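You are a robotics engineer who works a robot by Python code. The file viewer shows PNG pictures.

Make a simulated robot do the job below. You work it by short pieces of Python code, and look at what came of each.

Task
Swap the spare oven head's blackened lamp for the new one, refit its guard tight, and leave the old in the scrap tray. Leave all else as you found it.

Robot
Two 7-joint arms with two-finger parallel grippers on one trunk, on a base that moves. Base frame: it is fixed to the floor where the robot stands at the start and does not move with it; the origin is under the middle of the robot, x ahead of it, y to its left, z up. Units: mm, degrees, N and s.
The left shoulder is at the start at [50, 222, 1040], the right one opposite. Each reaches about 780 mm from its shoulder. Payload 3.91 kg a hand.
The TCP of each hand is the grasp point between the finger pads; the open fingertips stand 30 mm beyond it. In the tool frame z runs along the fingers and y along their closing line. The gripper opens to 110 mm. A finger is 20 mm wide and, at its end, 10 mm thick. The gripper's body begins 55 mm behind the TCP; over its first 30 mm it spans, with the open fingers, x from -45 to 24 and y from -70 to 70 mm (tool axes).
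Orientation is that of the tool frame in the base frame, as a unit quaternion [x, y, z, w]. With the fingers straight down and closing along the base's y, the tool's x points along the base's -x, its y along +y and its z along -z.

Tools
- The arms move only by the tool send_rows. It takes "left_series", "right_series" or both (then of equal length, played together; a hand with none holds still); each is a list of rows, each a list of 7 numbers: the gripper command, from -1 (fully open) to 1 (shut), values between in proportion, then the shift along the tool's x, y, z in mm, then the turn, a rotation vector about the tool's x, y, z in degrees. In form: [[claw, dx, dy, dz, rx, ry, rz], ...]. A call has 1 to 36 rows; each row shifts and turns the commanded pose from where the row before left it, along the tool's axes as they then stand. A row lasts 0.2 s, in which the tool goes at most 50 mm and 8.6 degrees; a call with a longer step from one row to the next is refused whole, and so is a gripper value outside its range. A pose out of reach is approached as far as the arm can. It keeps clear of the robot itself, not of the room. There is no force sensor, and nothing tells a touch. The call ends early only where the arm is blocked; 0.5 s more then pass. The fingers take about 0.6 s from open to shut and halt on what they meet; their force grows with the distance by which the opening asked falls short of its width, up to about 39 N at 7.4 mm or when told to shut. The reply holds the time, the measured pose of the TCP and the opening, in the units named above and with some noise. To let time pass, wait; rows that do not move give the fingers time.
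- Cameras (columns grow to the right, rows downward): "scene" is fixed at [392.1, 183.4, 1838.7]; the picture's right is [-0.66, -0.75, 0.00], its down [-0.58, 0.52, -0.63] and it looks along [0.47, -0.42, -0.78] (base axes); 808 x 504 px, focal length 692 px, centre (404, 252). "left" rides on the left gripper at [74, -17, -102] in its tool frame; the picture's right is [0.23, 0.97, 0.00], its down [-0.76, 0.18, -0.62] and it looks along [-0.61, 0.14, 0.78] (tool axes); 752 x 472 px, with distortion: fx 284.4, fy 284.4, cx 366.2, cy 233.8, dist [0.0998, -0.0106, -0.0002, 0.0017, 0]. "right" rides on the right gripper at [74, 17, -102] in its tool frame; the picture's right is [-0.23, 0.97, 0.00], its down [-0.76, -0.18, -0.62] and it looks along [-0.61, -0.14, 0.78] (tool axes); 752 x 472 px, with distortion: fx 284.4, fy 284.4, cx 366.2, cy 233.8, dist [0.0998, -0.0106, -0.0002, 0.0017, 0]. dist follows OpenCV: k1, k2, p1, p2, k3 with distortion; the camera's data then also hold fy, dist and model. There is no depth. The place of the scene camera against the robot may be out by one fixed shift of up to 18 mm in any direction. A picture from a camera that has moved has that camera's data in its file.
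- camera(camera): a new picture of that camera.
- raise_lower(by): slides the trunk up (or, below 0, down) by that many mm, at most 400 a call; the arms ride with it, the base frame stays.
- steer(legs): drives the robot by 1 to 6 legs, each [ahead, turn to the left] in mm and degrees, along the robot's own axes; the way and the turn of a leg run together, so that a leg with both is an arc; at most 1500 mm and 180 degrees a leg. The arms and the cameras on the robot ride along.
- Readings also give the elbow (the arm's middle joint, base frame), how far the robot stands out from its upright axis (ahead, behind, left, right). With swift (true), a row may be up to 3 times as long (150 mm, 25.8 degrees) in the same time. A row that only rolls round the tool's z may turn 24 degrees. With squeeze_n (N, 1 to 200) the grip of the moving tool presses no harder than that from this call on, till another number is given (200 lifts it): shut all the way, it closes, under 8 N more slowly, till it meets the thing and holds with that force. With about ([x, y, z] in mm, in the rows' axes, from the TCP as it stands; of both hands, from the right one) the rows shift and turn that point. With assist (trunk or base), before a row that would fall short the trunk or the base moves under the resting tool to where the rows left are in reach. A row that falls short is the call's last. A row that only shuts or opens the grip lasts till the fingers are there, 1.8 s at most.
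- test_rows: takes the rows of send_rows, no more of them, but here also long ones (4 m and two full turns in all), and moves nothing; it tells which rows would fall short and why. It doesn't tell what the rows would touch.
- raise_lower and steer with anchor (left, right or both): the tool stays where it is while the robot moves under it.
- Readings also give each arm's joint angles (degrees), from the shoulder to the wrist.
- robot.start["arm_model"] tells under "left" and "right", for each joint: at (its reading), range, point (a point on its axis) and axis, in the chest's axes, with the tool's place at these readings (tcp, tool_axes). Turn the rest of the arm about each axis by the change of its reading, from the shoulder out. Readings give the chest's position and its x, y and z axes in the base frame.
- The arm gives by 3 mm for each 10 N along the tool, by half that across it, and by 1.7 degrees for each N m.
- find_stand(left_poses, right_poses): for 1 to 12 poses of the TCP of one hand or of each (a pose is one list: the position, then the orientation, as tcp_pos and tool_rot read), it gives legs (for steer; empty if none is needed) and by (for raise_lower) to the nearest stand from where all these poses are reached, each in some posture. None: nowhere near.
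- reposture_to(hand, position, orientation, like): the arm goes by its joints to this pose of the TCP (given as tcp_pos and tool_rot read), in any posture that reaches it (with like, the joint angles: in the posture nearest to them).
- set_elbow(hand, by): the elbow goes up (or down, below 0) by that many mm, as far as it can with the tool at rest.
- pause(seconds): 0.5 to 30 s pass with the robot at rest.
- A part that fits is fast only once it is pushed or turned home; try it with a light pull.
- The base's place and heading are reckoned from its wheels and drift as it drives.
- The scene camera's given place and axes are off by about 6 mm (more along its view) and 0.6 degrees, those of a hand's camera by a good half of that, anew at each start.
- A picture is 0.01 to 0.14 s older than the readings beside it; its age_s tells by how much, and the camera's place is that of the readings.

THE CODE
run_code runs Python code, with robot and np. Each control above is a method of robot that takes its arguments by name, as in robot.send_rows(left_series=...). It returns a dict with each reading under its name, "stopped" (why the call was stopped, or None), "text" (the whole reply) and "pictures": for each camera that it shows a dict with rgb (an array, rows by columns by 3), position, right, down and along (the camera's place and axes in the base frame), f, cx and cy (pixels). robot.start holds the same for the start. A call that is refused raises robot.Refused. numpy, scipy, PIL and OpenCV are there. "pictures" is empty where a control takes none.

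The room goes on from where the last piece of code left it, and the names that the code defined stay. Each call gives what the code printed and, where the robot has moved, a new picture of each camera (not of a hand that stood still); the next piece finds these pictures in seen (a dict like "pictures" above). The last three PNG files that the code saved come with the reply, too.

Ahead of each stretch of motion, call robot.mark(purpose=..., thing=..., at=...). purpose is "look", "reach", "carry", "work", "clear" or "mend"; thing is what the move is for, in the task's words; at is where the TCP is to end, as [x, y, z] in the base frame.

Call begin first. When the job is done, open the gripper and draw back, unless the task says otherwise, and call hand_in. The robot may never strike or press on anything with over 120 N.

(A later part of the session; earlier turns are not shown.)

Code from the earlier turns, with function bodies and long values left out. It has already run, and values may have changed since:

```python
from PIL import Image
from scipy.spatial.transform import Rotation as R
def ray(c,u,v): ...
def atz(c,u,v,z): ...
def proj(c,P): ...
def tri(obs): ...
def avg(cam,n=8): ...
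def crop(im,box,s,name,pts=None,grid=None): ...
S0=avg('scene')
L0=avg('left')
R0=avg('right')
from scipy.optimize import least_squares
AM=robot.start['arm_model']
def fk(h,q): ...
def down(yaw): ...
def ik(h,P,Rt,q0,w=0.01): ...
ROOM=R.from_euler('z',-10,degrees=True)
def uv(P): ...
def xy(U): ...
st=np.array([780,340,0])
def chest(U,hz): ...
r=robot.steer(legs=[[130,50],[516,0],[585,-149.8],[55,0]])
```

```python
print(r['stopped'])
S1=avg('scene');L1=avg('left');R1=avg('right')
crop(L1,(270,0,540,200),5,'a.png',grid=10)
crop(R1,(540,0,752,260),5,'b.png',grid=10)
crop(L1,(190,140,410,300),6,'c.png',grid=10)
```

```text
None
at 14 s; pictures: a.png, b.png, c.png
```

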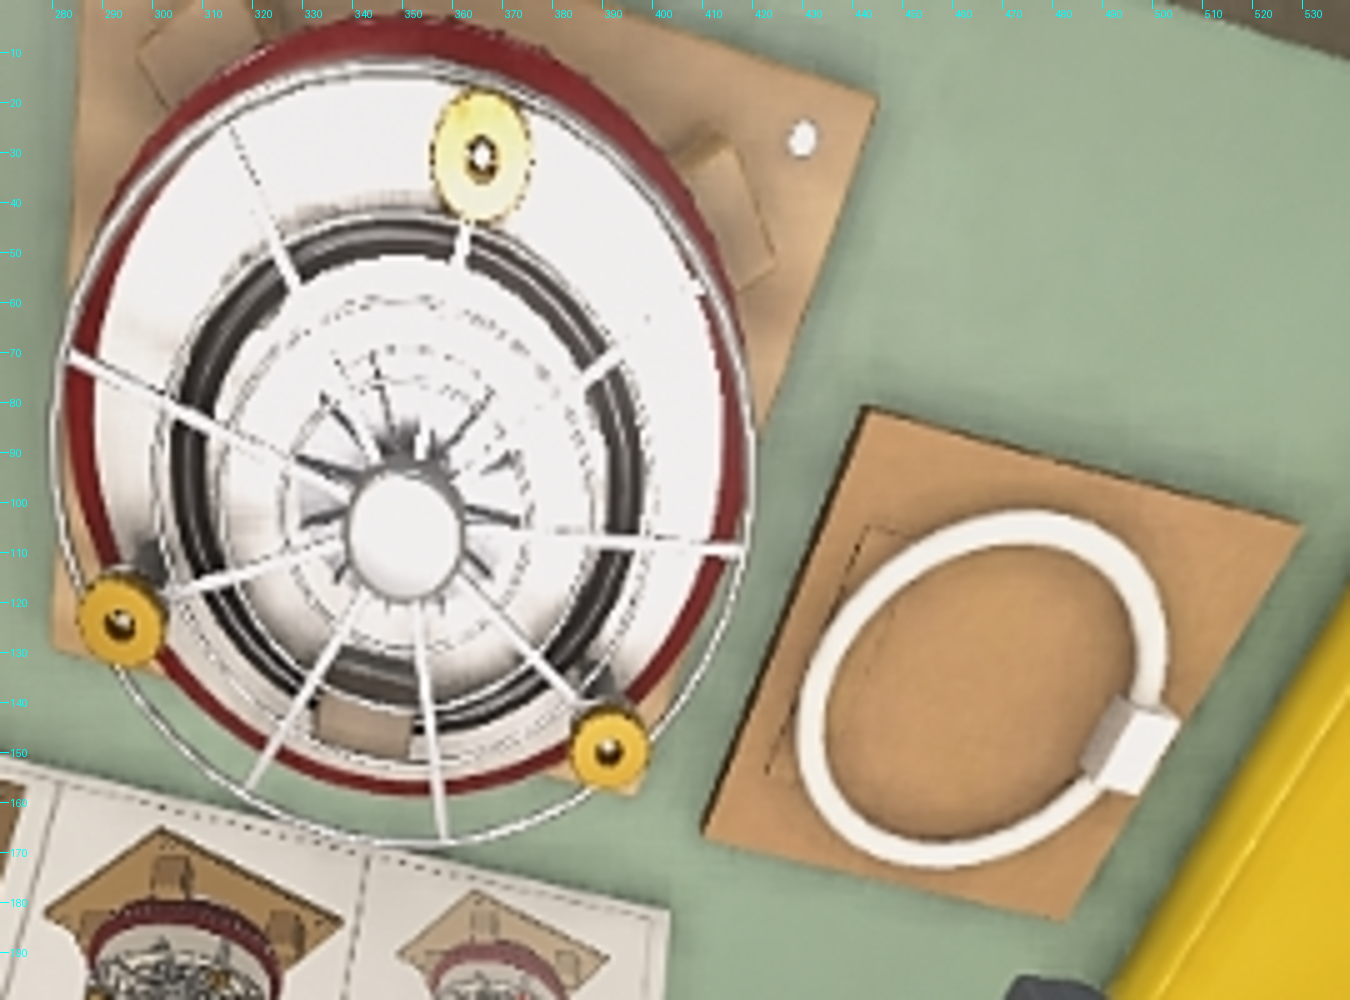

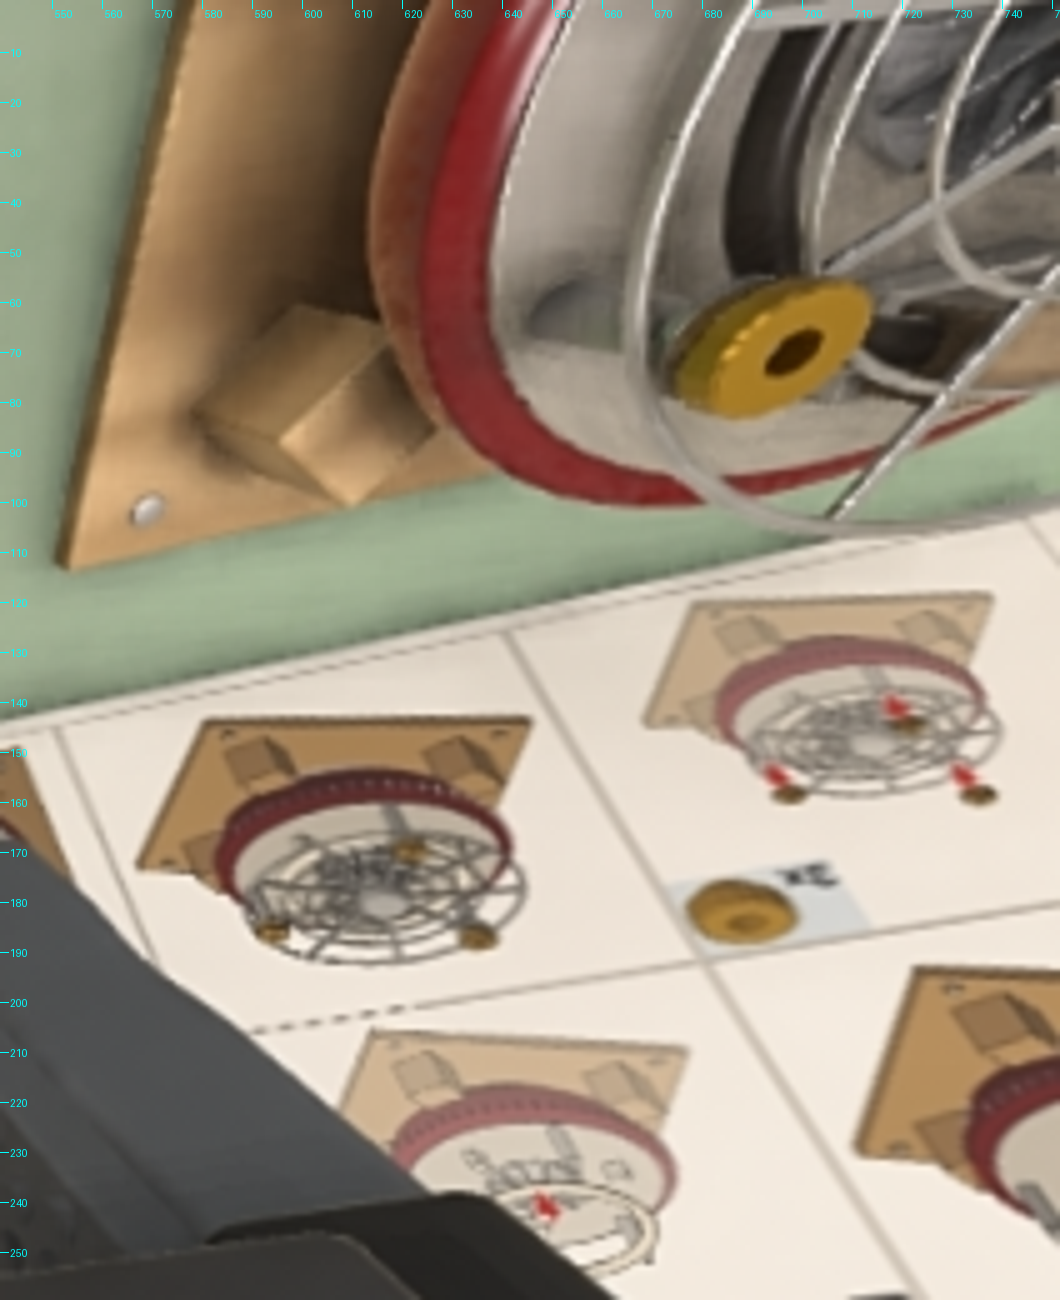

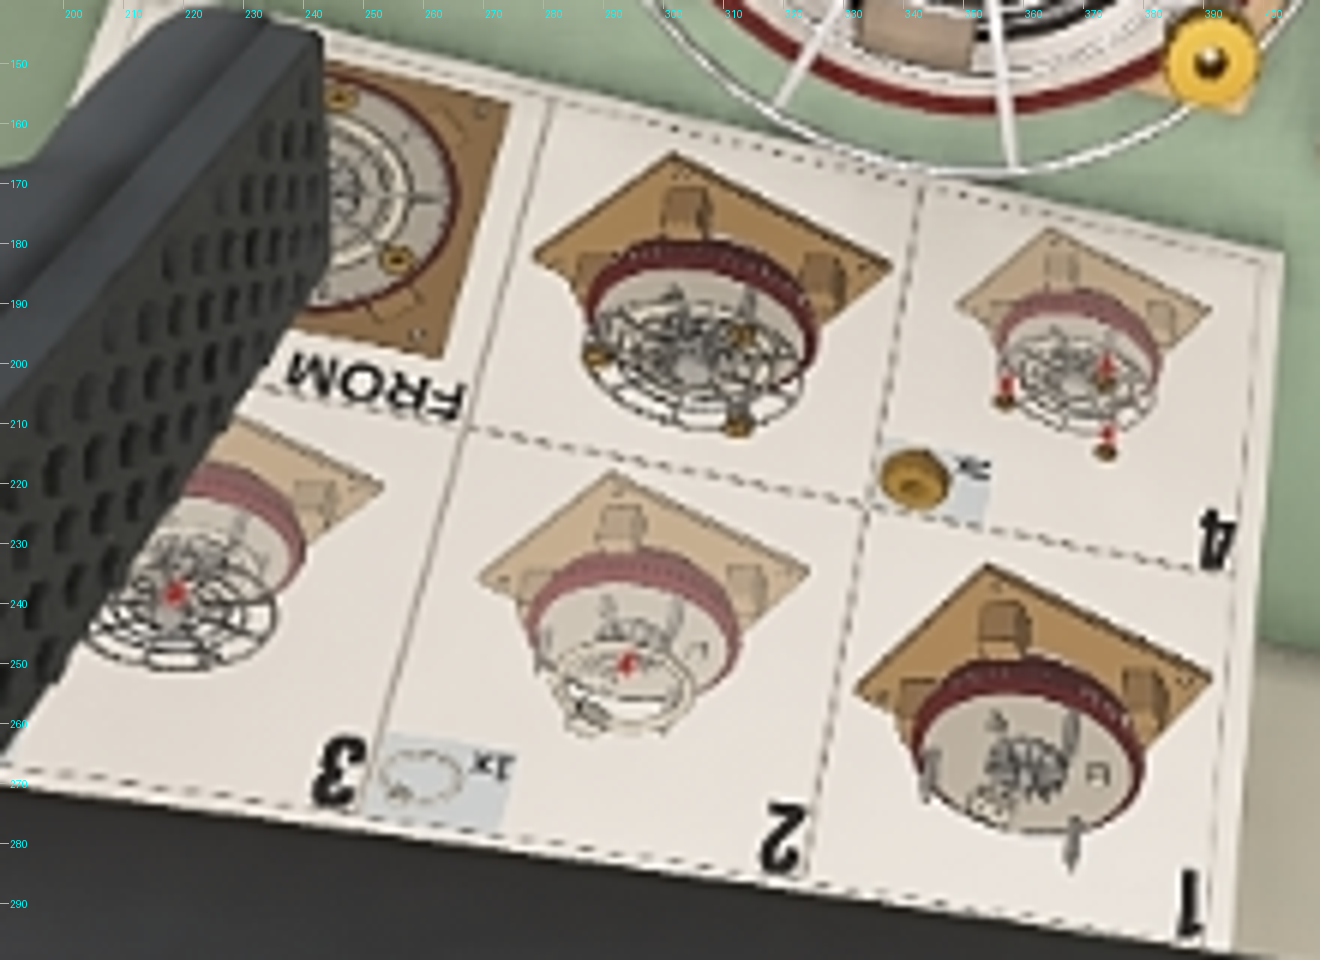

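```python
lp=dict(N1=(391.3,149.7),N2=(365.9,31.1),N3=(293.7,124.3),K=(350.5,106.9),s3=(430,27),blk=(497.5,149))
sp=dict(N1=(441.4,245.8),N2=(393.8,318.4),N3=(500,315.7),K=(445,293),s3=(354.7,329.9),blk=(371.3,208.3))
print(tri([(L1,*lp['N3']),(R1,698.3,69.9)]))
for k in lp: print(k,tri([(L1,*lp[k]),(S1,*sp[k])]))
for z in (1020,1030,1040):
    N=[atz(L1,*lp[k],z) for k in('N1','N2','N3')]
    print(z,N,np.mean(N,0),[np.linalg.norm(N[i]-N[i-1]) for i in range(3)],atz(L1,*lp['K'],z))
print(atz(R1,569.2,101.3,881),atz(L1,430,27,881))
print(L1['position'],R1['position'])
```

```text
(array([ 705.52, -270.17, 1028.23]), [2.2319879735156674, 2.2319879735157184])
N1 (array([ 849.53, -294.33, 1037.99]), [2.9779875428724725, 2.9779875428725266])
N2 (array([ 801.58, -157.53, 1034.78]), [2.9892192807313958, 2.989219280731605])
N3 (array([ 706.  , -269.45, 1034.59]), [3.761525416037028, 3.7615254160370624])
K (array([ 785.94, -240.49, 1033.15]), [3.436295590052978, 3.4362955900529033])
s3 (array([ 901.15, -158.06,  889.34]), [3.092805880531121, 3.0928058805313468])
blk (array([1057.61, -326.1 ,  930.48]), [2.964586938896363, 2.9645869388965465])
1020 [array([ 852.66, -298.62, 1020.  ]), array([ 803.34, -156.18, 1020.  ]), array([ 704.26, -270.65, 1020.  ])] [ 786.75 -241.81 1020.  ] [np.float64(151.0104725912485), np.float64(150.735801372749), np.float64(151.39275394606614)] [ 787.   -240.84 1020.  ]
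1030 [array([ 851.49, -294.59, 1030.  ]), array([ 803.31, -155.43, 1030.  ]), array([ 706.51, -267.26, 1030.  ])] [ 787.1  -239.09 1030.  ] [np.float64(147.53417257763783), np.float64(147.26582436140575), np.float64(147.90765371710512)] [ 787.35 -238.14 1030.  ]
1040 [array([ 850.32, -290.56, 1040.  ]), array([ 803.28, -154.67, 1040.  ]), array([ 708.76, -263.87, 1040.  ])] [ 787.45 -236.37 1040.  ] [np.float64(144.05787256402706), np.float64(143.7958473500626), np.float64(144.42255348814413)] [ 787.69 -235.43 1040.  ]
[ 663.95 -323.47  881.  ] [ 904.7  -156.21  881.  ]
[ 801.9 -123.5 1454.4] [ 414.4  -72.6 1393.6]
at 14 s; pictures: none, as the robot has not moved
```

```python
for i in range(4):
    o=robot.camera(camera='left'); c=o['pictures']['left']; print(o.keys(),c['position'],np.round(c['along'],4).tolist(),np.round(c['right'],4).tolist())
print(o['text'])
t=robot.test_rows(left_series=[[-1,0,0,10,0,0,0]]); print(t)
crop(L1,(190,130,270,210),12,'a.png',grid=5)
crop(L1,(440,180,520,260),12,'b.png',grid=5)
MOUNT={'left':dict(position=np.array([74,-17,-102.]),right=np.array([.2282,.9736,0]),down=np.array([-.7599,.1781,-.6252]),along=np.array([-.6087,.1427,.7805]))}
c=dict(L1);c.update(MOUNT['left'])
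print(proj(c,[[10,-55,30],[-10,-55,30],[10,55,30],[-10,55,30],[0,0,30],[0,0,0]]))
```

```text
dict_keys(['stopped', 'text', 'taken', 'pictures']) [ 801.9 -123.5 1454.4] [0.0405, -0.6227, -0.7814] [0.9978, 0.065, -0.0001]
dict_keys(['stopped', 'text', 'taken', 'pictures']) [ 801.9 -123.5 1454.4] [0.0405, -0.6227, -0.7814] [0.9978, 0.065, -0.0001]
dict_keys(['stopped', 'text', 'taken', 'pictures']) [ 801.9 -123.5 1454.4] [0.0405, -0.6227, -0.7814] [0.9978, 0.065, -0.0001]
dict_keys(['stopped', 'text', 'taken', 'pictures']) [ 801.9 -123.5 1454.4] [0.0405, -0.6227, -0.7814] [0.9978, 0.065, -0.0001]
taken
{'stopped': None, 'text': 'every row is in reach', 'every row is in reach': '', 'pictures': {}}
[[256.55 147.3 ]
 [257.21 184.34]
 [471.61 193.8 ]
 [455.28 223.53]
 [365.58 189.72]
 [365.45 223.71]]
at 14 s; pictures: scene, a.png, b.png
```

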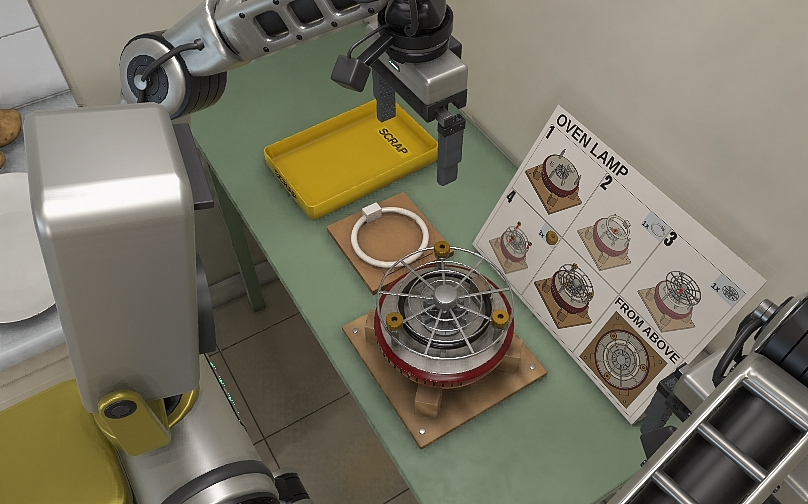

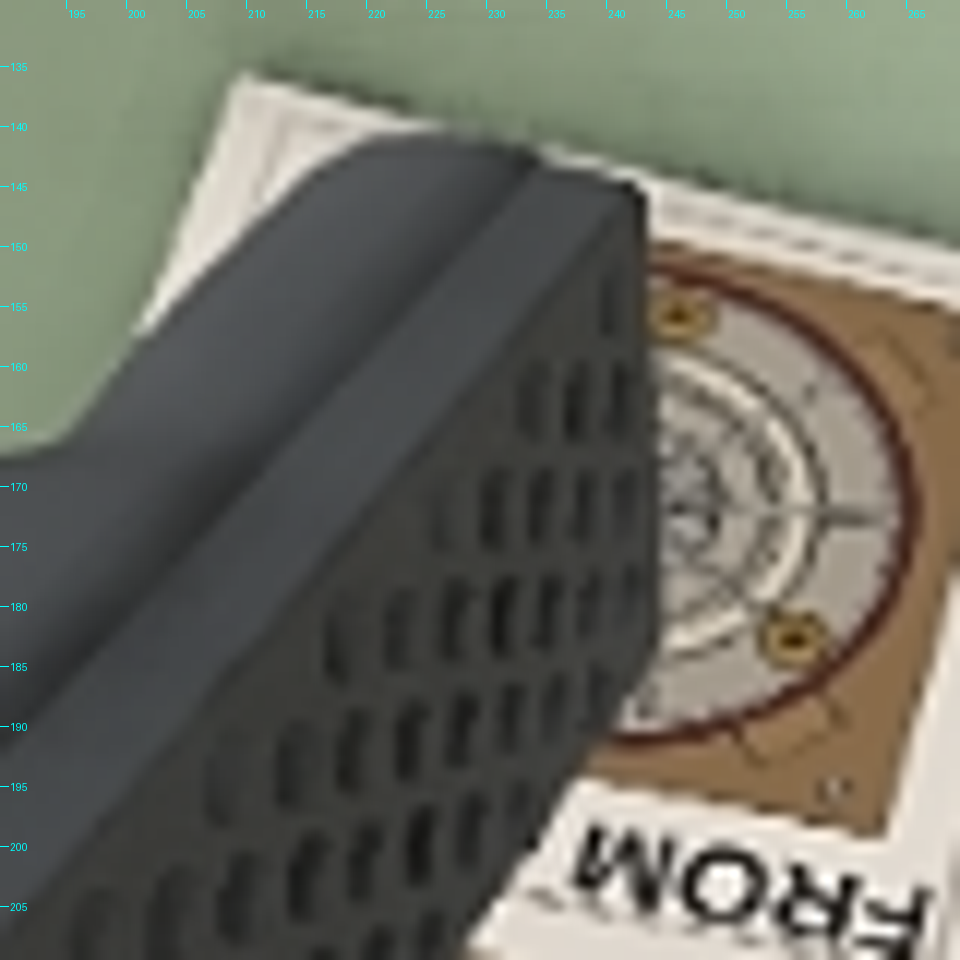

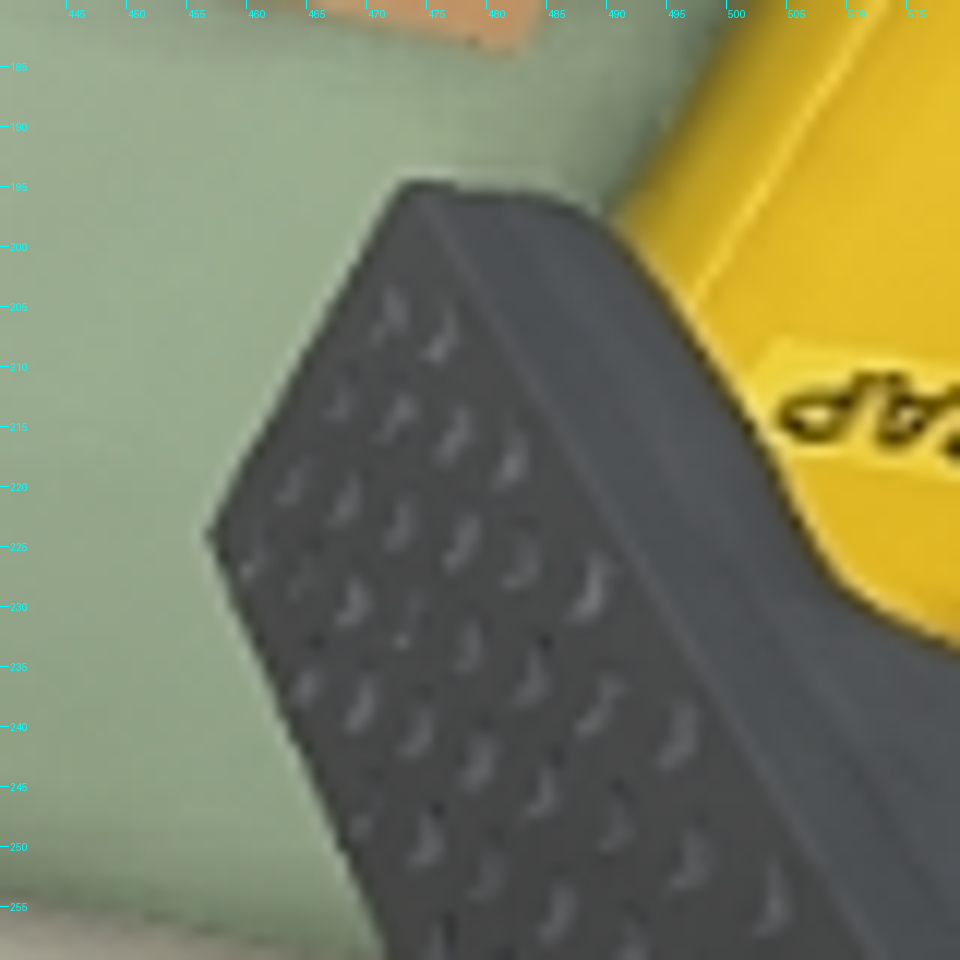

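```python
def camM(c): return np.c_[c['right'],c['down'],c['along']]
def ortho(M):
    U,_,V=np.linalg.svd(M); return U@V
MOUNT['right']={k:(v*np.array([1,-1,1])*(-1 if k=='right' else 1)) for k,v in MOUNT['left'].items()}
def toolpose(h,c):
    Rt=ortho(camM(c))@ortho(camM(MOUNT[h])).T
    return np.array(c['position'])-Rt@MOUNT[h]['position'],Rt
DM={'left':np.zeros(6),'right':np.zeros(6)}
def toolcam(h,dm=None):
    dm=DM[h] if dm is None else dm
    M=R.from_rotvec(np.radians(dm[3:])).as_matrix()@ortho(camM(MOUNT[h]))
    return dict(position=MOUNT[h]['position']+dm[:3],right=M[:,0],down=M[:,1],along=M[:,2],f=284.4,fy=284.4,cx=366.2,cy=233.8,dist=L1['dist'])
def fix(h,c,dm=None):
    p,Rt=toolpose(h,c); t=toolcam(h,dm); o=dict(c)
    o['position']=p+Rt@t['position']
    for k in('right','down','along'): o[k]=Rt@t[k]
    return o
FP={'left':[([10,-55,30],(243.3,144.5)),([-10,-55,30],(244.3,184)),([10,55,30],(473,194.3)),([-10,55,30],(456.5,224))],
    'right':[([10,-55,30],(261,194.5)),([-10,-55,30],(276.5,222.5)),([10,55,30],(479.5,147)),([-10,55,30],(478.5,183))]}
for h in FP:
    def f(dm):
        t=toolcam(h,dm)
        return np.r_[np.concatenate([(proj(t,P)-q)/.7 for P,q in FP[h]]),dm[:3]/4,dm[3:]/.35]
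    s=least_squares(f,np.zeros(6)); print(h,s.x,s.fun[:8]*.7); DM[h]=s.x
L1f=fix('left',L1);R1f=fix('right',R1)
print(tri([(L1f,*lp['N3']),(R1f,698.3,69.9)]))
for k in lp: print(k,tri([(L1f,*lp[k]),(S1,*sp[k])]))
print(tri([(fix('right',R0),423,230.75),(fix('left',L0),116,178.5)]))
print(toolpose('left',L1),toolpose('right',R1),toolpose('left',L0)[0],toolpose('right',R0)[0])
```

```text
left [-3.71  3.11  7.69 -0.17 -0.03  0.1 ] [-0.31 -0.22  0.74  0.06  0.2  -0.73 -0.63  0.98]
right [-0.68 -0.83  1.86  0.02 -0.13 -0.07] [-0.25 -0.97  0.69  1.06 -0.15 -0.82 -0.22  0.9 ]
(array([ 709.06, -274.35, 1020.98]), [2.165989229360872, 2.1659892293608345])
N1 (array([ 852.79, -298.1 , 1032.19]), [2.7098897379625484, 2.709889737962631])
N2 (array([ 805.53, -161.66, 1026.34]), [2.365656714147404, 2.3656567141474123])
N3 (array([ 709.26, -274.11, 1026.27]), [3.822403999763324, 3.822403999763312])
K (array([ 789.52, -244.77, 1025.63]), [3.15108841566494, 3.151088415664971])
s3 (array([ 906.31, -162.54,  878.63]), [2.2705256378101164, 2.27052563780997])
blk (array([1061.33, -330.15,  924.62]), [2.0325838324160723, 2.032583832416062])
(array([ 679.48, -330.82,  866.08]), [1.1507073849924012, 1.1507073849922598])
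(array([ 806.48, -199.14, 1352.29]), array([[ 0.16,  0.99, -0.  ],
       [ 0.99, -0.16,  0.  ],
       [ 0.  , -0.  , -1.  ]])) (array([ 385.82, -142.61, 1291.37]), array([[ 0.16,  0.99,  0.  ],
       [ 0.99, -0.16,  0.  ],
       [ 0.  ,  0.  , -1.  ]])) [ 401.46   50.16 1243.12] [ 413.04 -375.32 1180.24]
at 14 s; pictures: none, as the robot has not moved
```

```python
from scipy.spatial.transform import Slerp
from scipy.interpolate import PchipInterpolator
CMD={}; LOG=[]; GR={'left':-1.,'right':-1.}
def yawof(M):
    M=M.as_matrix() if isinstance(M,R) else M
    return np.degrees(np.arctan2(-M[1,0],-M[0,0]))
def meas(h):
    c=robot.camera(camera=h)['pictures'][h]; p,M=toolpose(h,c); return p,R.from_matrix(M)
def sync(h): CMD[h]=meas(h)
def gw(w): return float(np.clip(1-2*w/110,-1,1))
def mkrows(h,poses,grips):
    p,Rt=CMD[h]; rows=[]
    for (P,Q),g in zip(poses,grips):
        rows.append([float(g)]+Rt.inv().apply(np.array(P)-p).tolist()+np.degrees((Rt.inv()*Q).as_rotvec()).tolist())
        p,Rt=np.array(P,float),Q
    return rows
def plan(h,wps,w=None,v=40,vr=8.2,nmin=2,wspan=(0,1)):
    # wps: [(pos, yaw turn from now in deg or a Rotation)], smooth path
    p0,R0_=CMD[h]; P=[p0]; Y=[0.]
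    for q,y in wps: P.append(np.array(q,float)); Y.append(float(y))
    P=np.array(P);Y=np.array(Y)
    d=np.maximum(np.maximum(np.linalg.norm(np.diff(P,axis=0),axis=1)/v,np.abs(np.diff(Y))/vr),.6)
    s=np.r_[0,np.cumsum(d)]; F=PchipInterpolator(s,np.c_[P,Y]) if len(s)>2 else (lambda t:np.c_[P,Y][0]+np.outer(t/s[-1],np.c_[P,Y][1]-np.c_[P,Y][0]))
    tt=np.linspace(0,s[-1],400); X=F(tt)
    ds=np.maximum(np.linalg.norm(np.diff(X[:,:3],axis=0),axis=1)/v,np.abs(np.diff(X[:,3]))/vr)+1e-9; S=np.r_[0,np.cumsum(ds)]
    n=max(nmin,int(np.ceil(S[-1]+1.0)))
    wt=np.ones(n); 
    if n>2: wt[0]=.55; wt[-1]=.45
    fr=np.cumsum(wt)/wt.sum(); X=F(np.interp(fr*S[-1],S,tt))
    y0=yawof(R0_); tilt=(R0_*down(y0).inv()).as_rotvec()
    poses=[(x[:3],R.from_rotvec(tilt*(1-f))*down(y0+x[3])) for x,f in zip(X,fr)]
    g1=GR[h] if w is None else gw(w)
    grips=GR[h]+(g1-GR[h])*np.clip((fr-wspan[0])/(wspan[1]-wspan[0]),0,1)
    return poses,grips
def rep(r,hs=('left',)):
    for h in hs:
        p,Q=meas(h); LOG.append((h,r[h+'_tcp_pos'],r[h+'_tool_rot'],p,Q))
        print(h,'t',r['time'],'stop',r['stopped'],'cam-tcp',p,'yaw %.1f'%yawof(Q),'read',r[h+'_tcp_pos'],'err',p-CMD[h][0],np.degrees((Q*CMD[h][1].inv()).as_rotvec()),'w',r[h+'_width'],'q',r[h+'_joint angles'])
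    known=('time','left_','right_','trunk','robot x','stands','chest')
    for l in r['text'].split('\n'):
        if not l.startswith(known): print('  !',l)
def run(h,poses,grips,quiet=False,**kw):
    global last
    for i in range(0,len(poses),36):
        rows=mkrows(h,poses[i:i+36],grips[i:i+36])
        last=robot.send_rows(**{h+'_series':rows},**kw)
        j=min(i+36,len(poses))-1; CMD[h]=(np.array(poses[j][0],float),poses[j][1]); GR[h]=float(grips[j])
        if last['stopped']: rep(last,(h,)); raise RuntimeError('stopped '+str(last['stopped']))
    if not quiet: rep(last,(h,))
    return last
def test(h,poses,grips): return robot.test_rows(**{h+'_series':mkrows(h,poses[:36],grips[:36])})['text']
def go(h,wps,w=None,kw={},**k):
    ps,gs=plan(h,wps,w,**k); t=test(h,ps,gs)
    if 'every row is in reach' not in t: raise RuntimeError(t)
    return run(h,ps,gs,**kw)
sync('left');sync('right')
robot.mark(purpose="reach",thing="guard's near thumb nut",at=[804,-159,1120])
go('left',[((804,-159,1120),-42)],w=50)
L2=avg('left');S2=avg('scene')
crop(L2,(230,0,530,260),4,'a.png',grid=10)
```

```text
left t 15.9 stop None cam-tcp [ 804.37 -160.81 1121.26] yaw -141.7 read [804.8, -159.9, 1121.2] err [ 0.37 -1.81  1.26] [-0.08 -0.03 -0.28] w 49.8 q [138.7, 19.1, -114.2, 103.2, -46.1, 77.8, -153.1]
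  ! left joints allow a turn about the tool's z of: [30.0, -350.0]
at 16 s; pictures: scene, left, a.png
```

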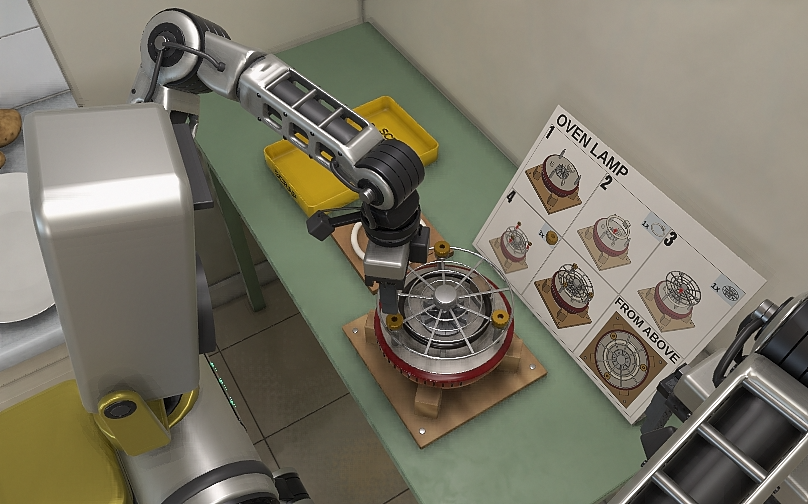

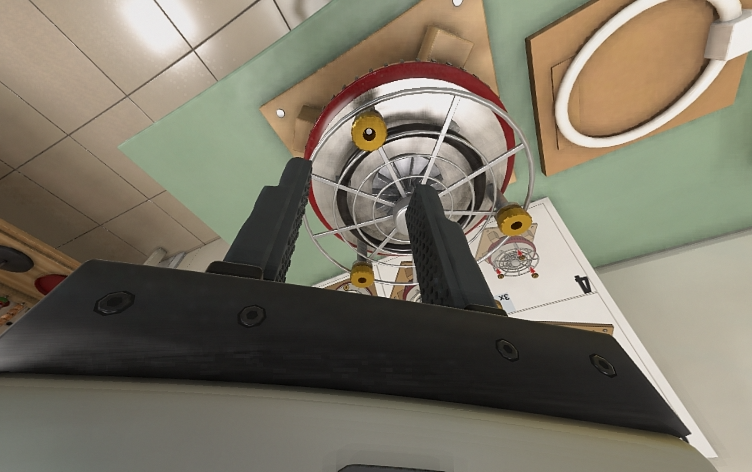

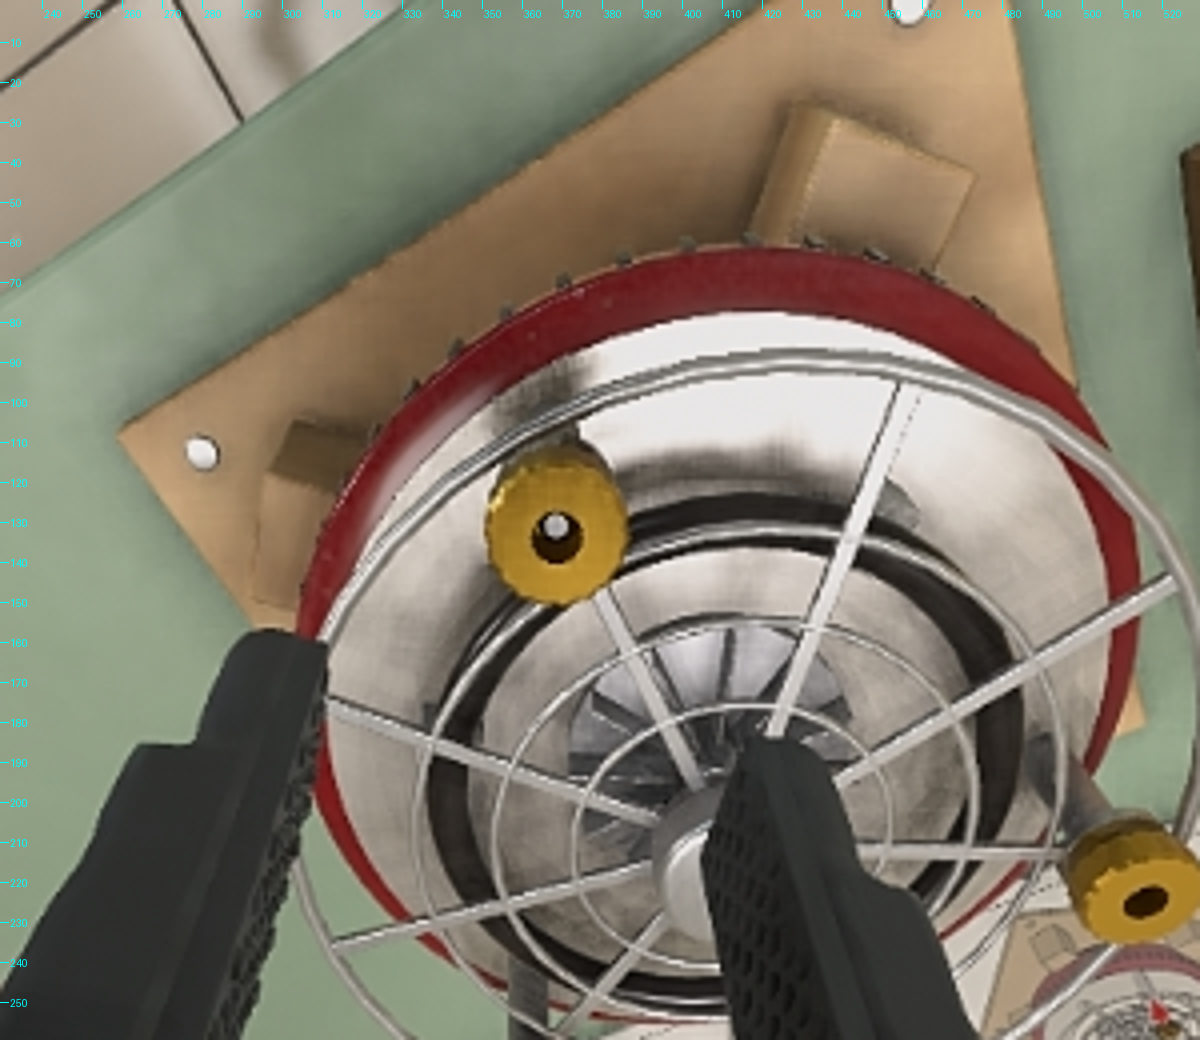

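```python
def multi(items,name,s=10,half=24,cols=4):
    W=2*half*s; rows=(len(items)+cols-1)//cols; O=Image.new('RGB',(W*min(cols,len(items)),W*rows))
    for i,it in enumerate(items):
        c,(u,v)=it[0],it[1]; u=int(round(u));v=int(round(v))
        crop(c,(u-half,v-half,u+half,v+half),s,'/tmp/t.png',grid=5 if half<30 else 10,pts=it[2] if len(it)>2 else None)
        O.paste(Image.open('/tmp/t.png'),((i%cols)*W,(i//cols)*W))
    O.save(name)
multi([(L2,(368,130)),(L2,(514,220)),(L2,(361,275)),(L2,(305,172)),(L2,(415,198)),(L2,(280,112))],'a.png',cols=3)
crop(L2,(520,0,752,190),6,'b.png',grid=10)
print(seen['left']['position'],L2['position'])
```

```text
[ 851.9 -101.5 1223.2] [ 851.9 -101.5 1223.2]
at 16 s; pictures: t.png, a.png, b.png
```

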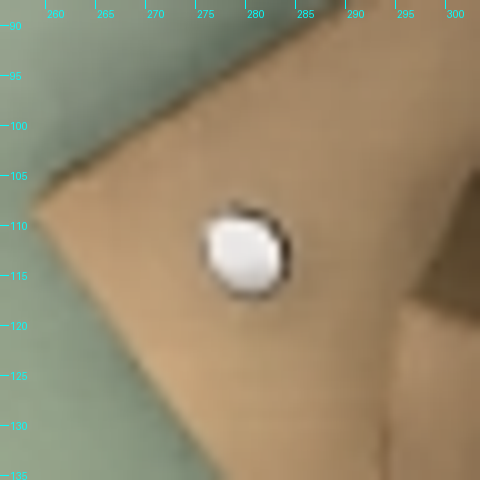

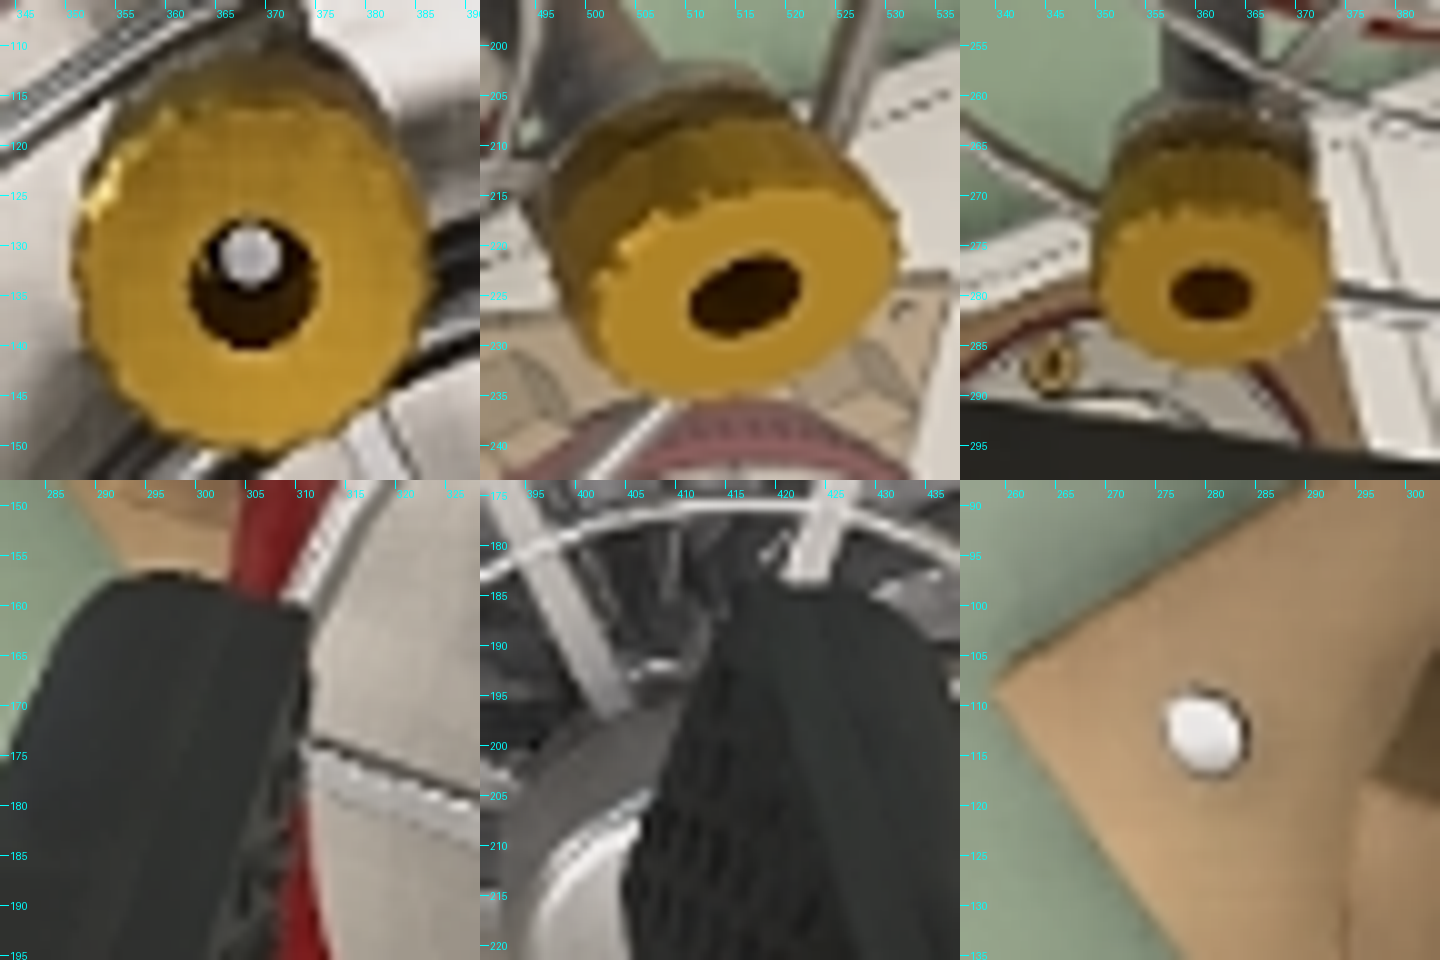

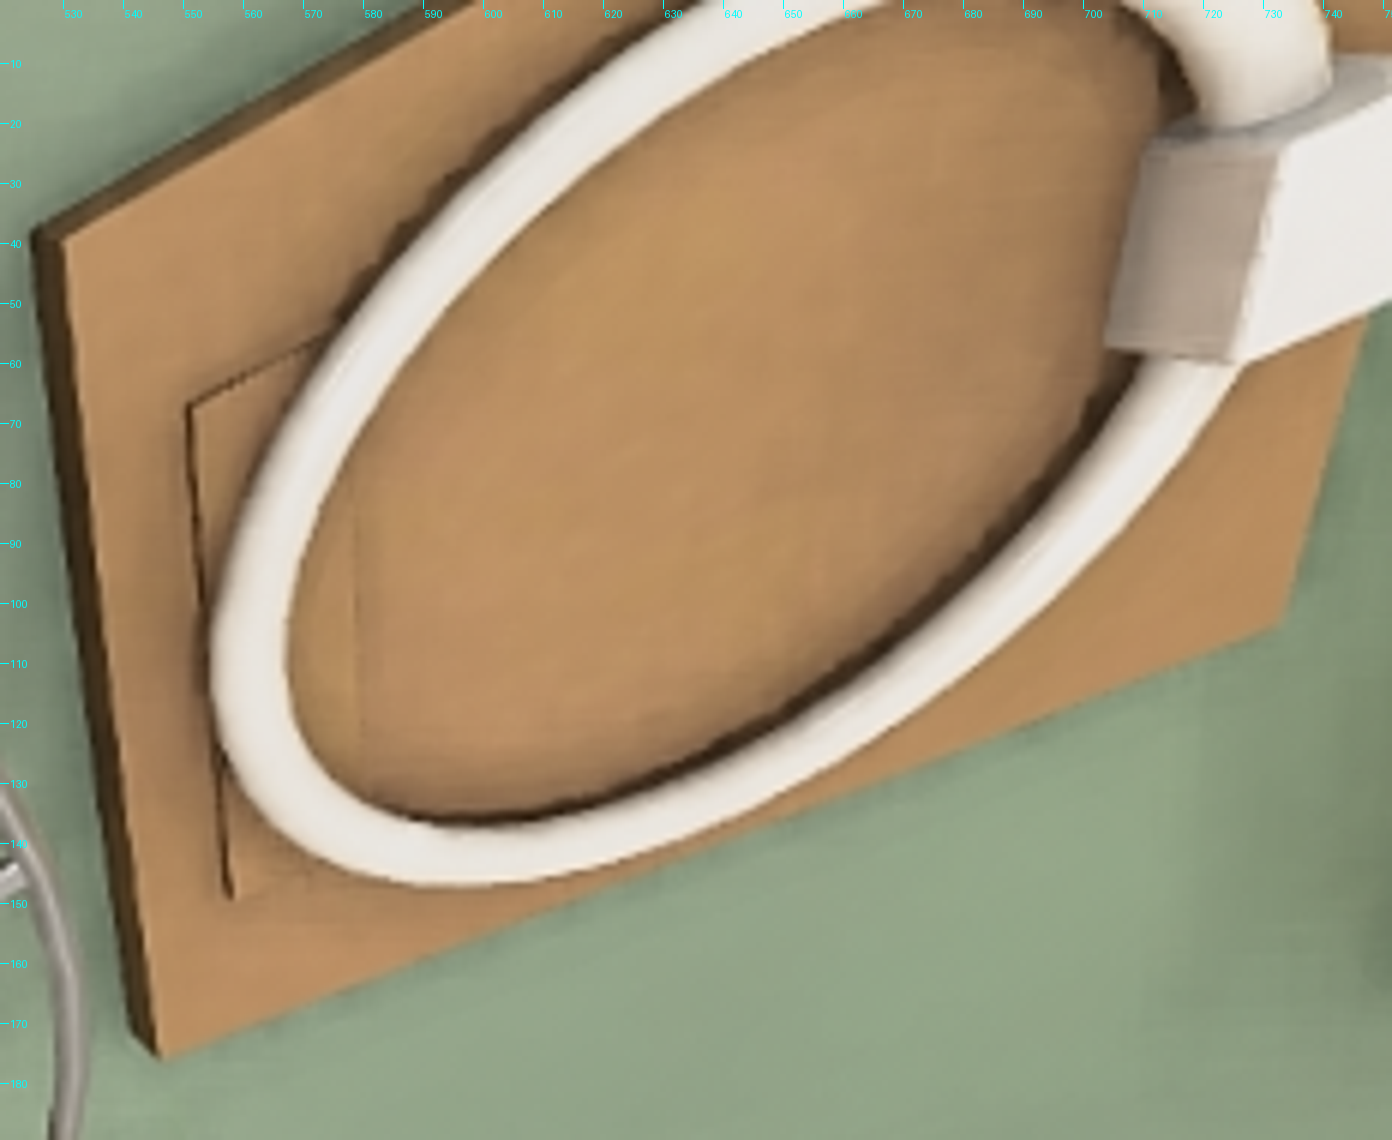

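```python
def multi(items,name,s=10,half=24,cols=4):
    W=2*half*s; rows=(len(items)+cols-1)//cols; O=Image.new('RGB',(W*min(cols,len(items)),W*rows))
    for i,it in enumerate(items):
        c,(u,v)=it[0],it[1]; u=int(round(u));v=int(round(v))
        crop(c,(u-half,v-half,u+half,v+half),s,'/tmp/t.bmp',grid=5 if half<30 else 10,pts=it[2] if len(it)>2 else None)
        O.paste(Image.open('/tmp/t.bmp'),((i%cols)*W,(i//cols)*W))
    O.save(name)
VIEWS={'L1':('left',L1),'L2':('left',L2),'R1':('right',R1),'S':('scene',S1)}
OBS={'L1':dict(N1=(391.3,149.7),N2=(365.9,31.1),N3=(293.7,124.3),K=(350.5,106.9),s3=(430,27),b1=(443.1,80.9),b2=(411.1,166.7),b3=(482.7,183.9),b4=(530.1,104.7),p1=(442.7,104.7),p2=(422.9,154.1),k1=(496.9,139.5),k2=(489.7,155.7),k3=(497.1,158.5),k4=(505.5,142.9)),
 'L2':dict(N2=(368.7,134),N1=(516,225.2),N3=(361.7,279.8),s2=(280.1,112.8),b1=(530.3,39.7),b2=(546.5,175.8),b3=(732.8,103.8),p1=(551.2,67),p2=(558.3,149.2),k1=(733.3,24.5),k2=(726.2,60.3)),
 'R1':dict(N3=(698.3,69.9),s1=(569.2,101.3)),
 'S':dict(N1=(441.4,245.8),N2=(393.8,318.4),N3=(500,315.7),K=(445,293),s1=(531.9,365.9),s2=(421.7,430.3),s3=(354.7,329.9),b1=(371.9,290.7),b4=(326.5,226.9),b3=(403.1,191.1),b2=(453.1,251.1),k4=(361.5,208.5),k3=(376.1,202.1),k2=(380.7,208.7),k1=(366.7,215.5))}
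FP['left']+= [([10,-24.9,30],(311.5,160)),([-10,24.9,30],(404.5,212.5))]
LEVEL=[('N1','N2','N3'),('s1','s2','s3'),('b1','b2','b3','b4'),('k1','k2','k3','k4')]
PT={}; CAM={}
def bundle(verbose=True,sp=0.8,sr=0.1):
    vs=list(VIEWS); names=sorted({k for o in OBS.values() for k in o})
    names=[k for k in names if sum(k in o for o in OBS.values())>1]
    X0=[]
    for k in names:
        X0.append(PT[k] if k in PT else tri([(VIEWS[v][1],*OBS[v][k]) for v in vs if k in OBS[v]])[0])
    def cams(x):
        dm={'left':x[:6],'right':x[6:12]}; C={}
        for i,v in enumerate(vs):
            h,c=VIEWS[v]; d=x[12+6*i:18+6*i]; c=dict(c) if h=='scene' else fix(h,c,dm[h])
            Q=R.from_rotvec(np.radians(d[3:])); c['position']=c['position']+d[:3]
            for k in('right','down','along'): c[k]=Q.apply(c[k])
            C[v]=c
        return dm,C
    n0=12+6*len(vs)
    def f(x,show=False):
        dm,C=cams(x); P=dict(zip(names,x[n0:].reshape(-1,3))); res=[]
        for h in dm:
            t=toolcam(h,dm[h]); res+=[(proj(t,Pp)-q)/.8 for Pp,q in FP[h]]+[dm[h][:3]/5,dm[h][3:]/.35]
            if show: print('fingers',h,np.array([(proj(t,Pp)-q) for Pp,q in FP[h]]).ravel())
        for i,v in enumerate(vs):
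            d=x[12+6*i:18+6*i]; res+=[d[:3]/(12 if VIEWS[v][0]=='scene' else sp),d[3:]/(.7 if VIEWS[v][0]=='scene' else sr)]
            ks=[k for k in OBS[v] if k in P]
            e=np.atleast_2d(proj(C[v],np.array([P[k] for k in ks])))-np.array([OBS[v][k] for k in ks]); res.append(e.ravel()/.4)
            if show: print(v,'d',d,'rms %.2f'%np.sqrt((e**2).mean()),'worst',ks[np.argmax(np.abs(e).max(1))],'%.1f'%np.abs(e).max())
        for g in LEVEL:
            z=np.array([P[k][2] for k in g if k in P]); res.append((z-z.mean())/.3)
        return np.concatenate(res)
    s=least_squares(f,np.r_[DM['left'],DM['right'],np.zeros(6*len(vs)),np.ravel(X0)],loss='soft_l1',f_scale=2)
    dm,C=cams(s.x); DM.update(dm); CAM.update(C); PT.update(zip(names,s.x[n0:].reshape(-1,3)))
    sd=np.sqrt(np.diag(np.linalg.inv(s.jac.T@s.jac)))
    if verbose:
        f(s.x,True); print(DM,sd[:6])
        for i,k in enumerate(names): print(k,PT[k],sd[n0+3*i:n0+3*i+3])
bundle()
print([np.linalg.norm(PT[a]-PT[b]) for a,b in(('N1','N2'),('N2','N3'),('N1','N3'),('s1','s2'),('s2','s3'),('k1','k2'),('k2','k3'),('k3','k4'),('k4','k1'))])
```

```text
fingers left [-0.48 -0.37  0.66 -0.05  0.49 -1.26 -0.43  0.37  1.16 -0.22 -1.79  1.94]
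fingers right [-0.29 -1.07  0.62  1.01 -0.06 -0.71 -0.11  1.1 ]
L1 d [ 0.25 -0.56  0.01 -0.06  0.01 -0.09] rms 0.32 worst k1 1.0
L2 d [-0.18  0.42  0.2  -0.   -0.03  0.1 ] rms 0.10 worst b3 0.2
R1 d [-0.08  0.11 -0.2   0.02  0.02  0.01] rms 0.07 worst s1 0.1
S d [ 3.47  2.14 -0.86  0.42 -0.1  -0.69] rms 0.19 worst b3 0.4
{'left': array([-3.23,  2.32,  8.28, -0.49, -0.37,  0.08]), 'right': array([-1.04, -0.52,  1.81,  0.15,  0.01, -0.07])} [0.47 0.61 0.52 0.18 0.18 0.2 ]
K [ 791.75 -248.12 1015.43] [1.05 1.32 2.47]
N1 [ 857.21 -304.99 1017.74] [1.06 1.42 1.68]
N2 [ 808.27 -163.49 1017.68] [0.84 0.88 1.68]
N3 [ 710.04 -276.68 1017.76] [1.16 1.31 1.65]
b1 [ 954.62 -240.1   860.81] [1.44 1.53 3.15]
b2 [ 923.18 -406.04  860.74] [1.68 2.4  3.14]
b3 [1094.09 -440.    860.74] [2.56 2.72 3.16]
b4 [1124.43 -273.22  860.74] [2.38 2.   3.16]
k1 [1075.77 -331.41  887.92] [2.47 2.42 3.5 ]
k2 [1071.59 -362.09  887.84] [2.49 2.59 3.49]
k3 [1089.63 -367.25  887.86] [2.56 2.56 3.5 ]
k4 [1094.69 -335.86  887.89] [2.53 2.39 3.5 ]
p1 [ 963.89 -278.63  859.67] [1.91 2.38 4.9 ]
p2 [ 944.44 -375.47  862.62] [1.8  2.97 4.37]
s1 [ 669.69 -331.09  862.62] [1.61 2.1  2.64]
s2 [ 708.94 -126.61  862.63] [1.37 1.3  2.62]
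s3 [ 912.88 -166.33  862.62] [1.49 1.34 2.64]
[np.float64(149.72517395781932), np.float64(149.87146739988052), np.float64(149.86978667804414), np.float64(208.21121820613442), np.float64(207.7705772019728), np.float64(30.95819522628237), np.float64(18.773830218233602), np.float64(31.795835792006834), np.float64(19.434731438647432)]
at 16 s; pictures: none, as the robot has not moved
```

```python
def circ(C,r,n=40,dz=0):
    a=np.linspace(0,2*np.pi,n,endpoint=False); return np.array(C)+np.c_[r*np.cos(a),r*np.sin(a),np.full(n,dz)]
it=[]
for v,k in(('L2','N2'),('L2','N1'),('L2','N3'),('R1','N3'),('S','N3'),('S','N1')):
    pts=np.r_[circ(PT[k],13),circ(PT[k],13,dz=-10),circ(PT[k],4.7,16)]
    it.append((CAM[v],proj(CAM[v],PT[k]-[0,0,5]),proj(CAM[v],pts)))
multi(it,'a.png',cols=3,half=26,s=9)
HC=(PT['N1']+PT['N2']+PT['N3'])/3; print(HC)
# guard's outer ring: fit radius and height
ring={'L2':[(430,89.5),(470,95),(500,109),(522,134),(531,165),(380,96.5),(340,120),(312,157),(308,228),(325,256)],'L1':[(280.5,90),(420,90),(350,168.5),(350,13)],'S':[(377,300),(512.5,300),(444,358),(470,251)],'R1':[(666,62),(673,30),(720,105)]}
def f(x): return np.concatenate([[np.linalg.norm(atz(CAM[v],*q,x[1])[:2]-HC[:2])-x[0] for q in ring[v]] for v in ring])
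s=least_squares(f,[103,1005]);print(s.x,s.fun)
```

```text
[ 791.84 -248.39 1017.72]
[ 99.85 999.81] [-0.59 -0.22  0.52  0.25 -0.66  0.87  0.71 -0.51 -0.76  1.57 -0.57 -0.41
  0.79 -1.14 -0.36 -0.12 -0.52  0.37  0.3   1.1  -0.61]
at 16 s; pictures: a.png
```

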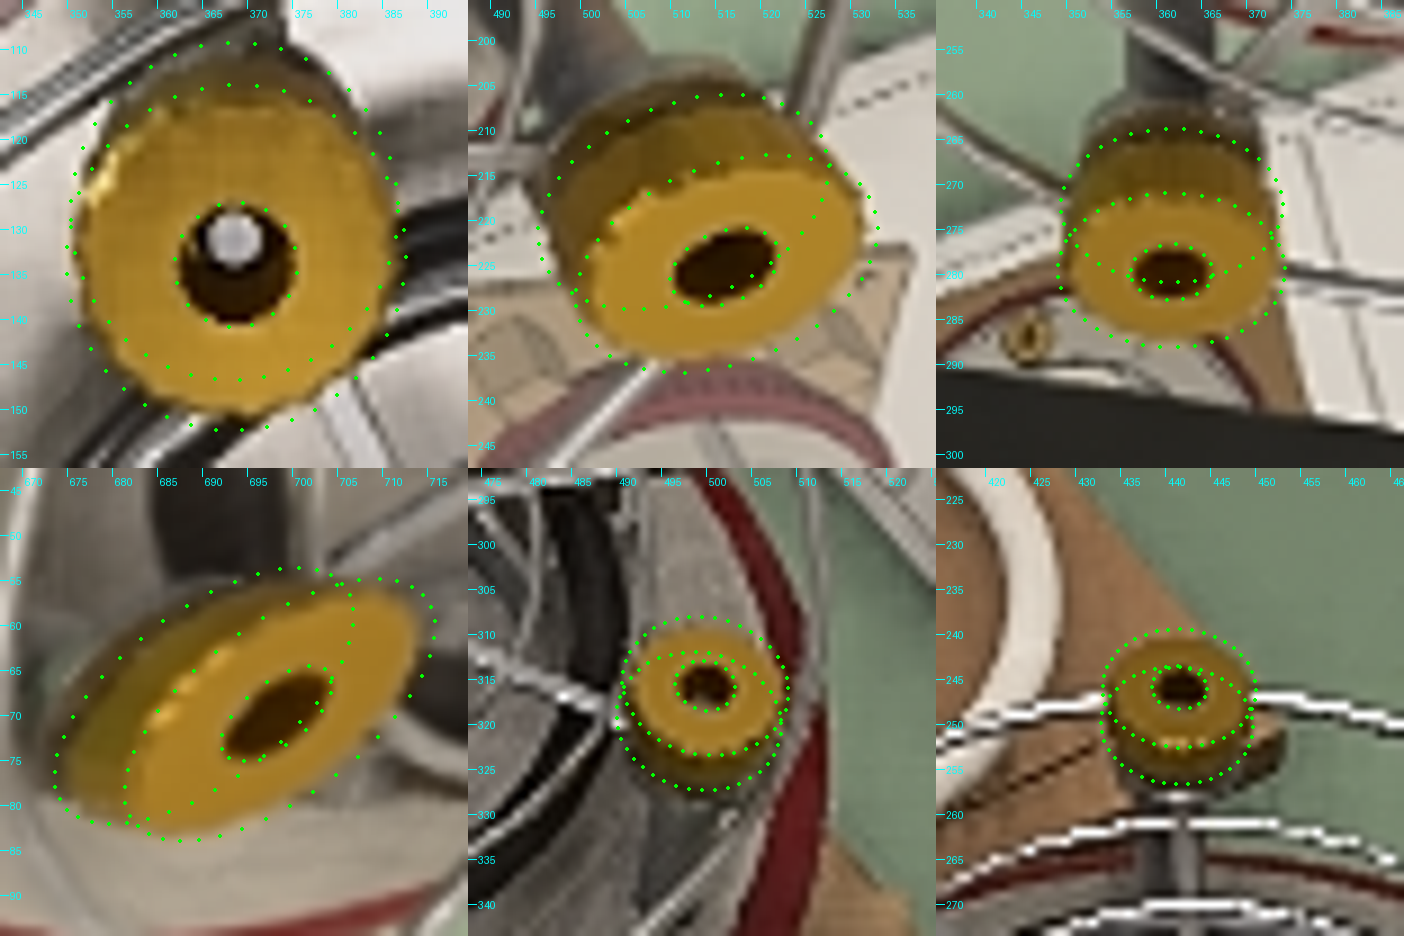

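```python
def trim(h,k=.5):
    p,Q=meas(h); m=(p+np.array(last[h+'_tcp_pos']))/2
    CMD[h]=(CMD[h][0]+k*(m-CMD[h][0]),R.from_rotvec(k*(Q*CMD[h][1].inv()).as_rotvec())*CMD[h][1])
def intool(h,c,u,v,zt):
    o,d=ray(toolcam(h),u,v); return o+d*(zt-o[2])/d[2]
trim('left')
robot.mark(purpose="reach",thing="guard's near thumb nut",at=[808,-163.5,1038])
go('left',[((808.3,-163.5,1062),-12),((808.3,-163.5,1038),-15)],w=40,v=30)
L3=avg('left');S3=avg('scene')
c=fix('left',L3)
crop(L3,(290,140,450,280),8,'a.png',grid=10,pts=proj(c,np.r_[circ(PT['N2'],12),circ(PT['N2'],4.5,12)]))
crop(S3,(360,270,440,350),10,'b.png',grid=10)
```

```text
left t 17.4 stop None cam-tcp [ 809.54 -163.76 1039.83] yaw -156.7 read [808.5, -165.5, 1040.6] err [ 1.24 -0.26  1.83] [-0.02 -0.09 -0.06] w 39.9 q [127.9, 20.3, -115.7, 109.8, -58.7, 70.3, -161.2]
  ! left joints allow a turn about the tool's z of: [10.0, -360.0]
at 17 s; pictures: scene, left, a.png, b.png
```

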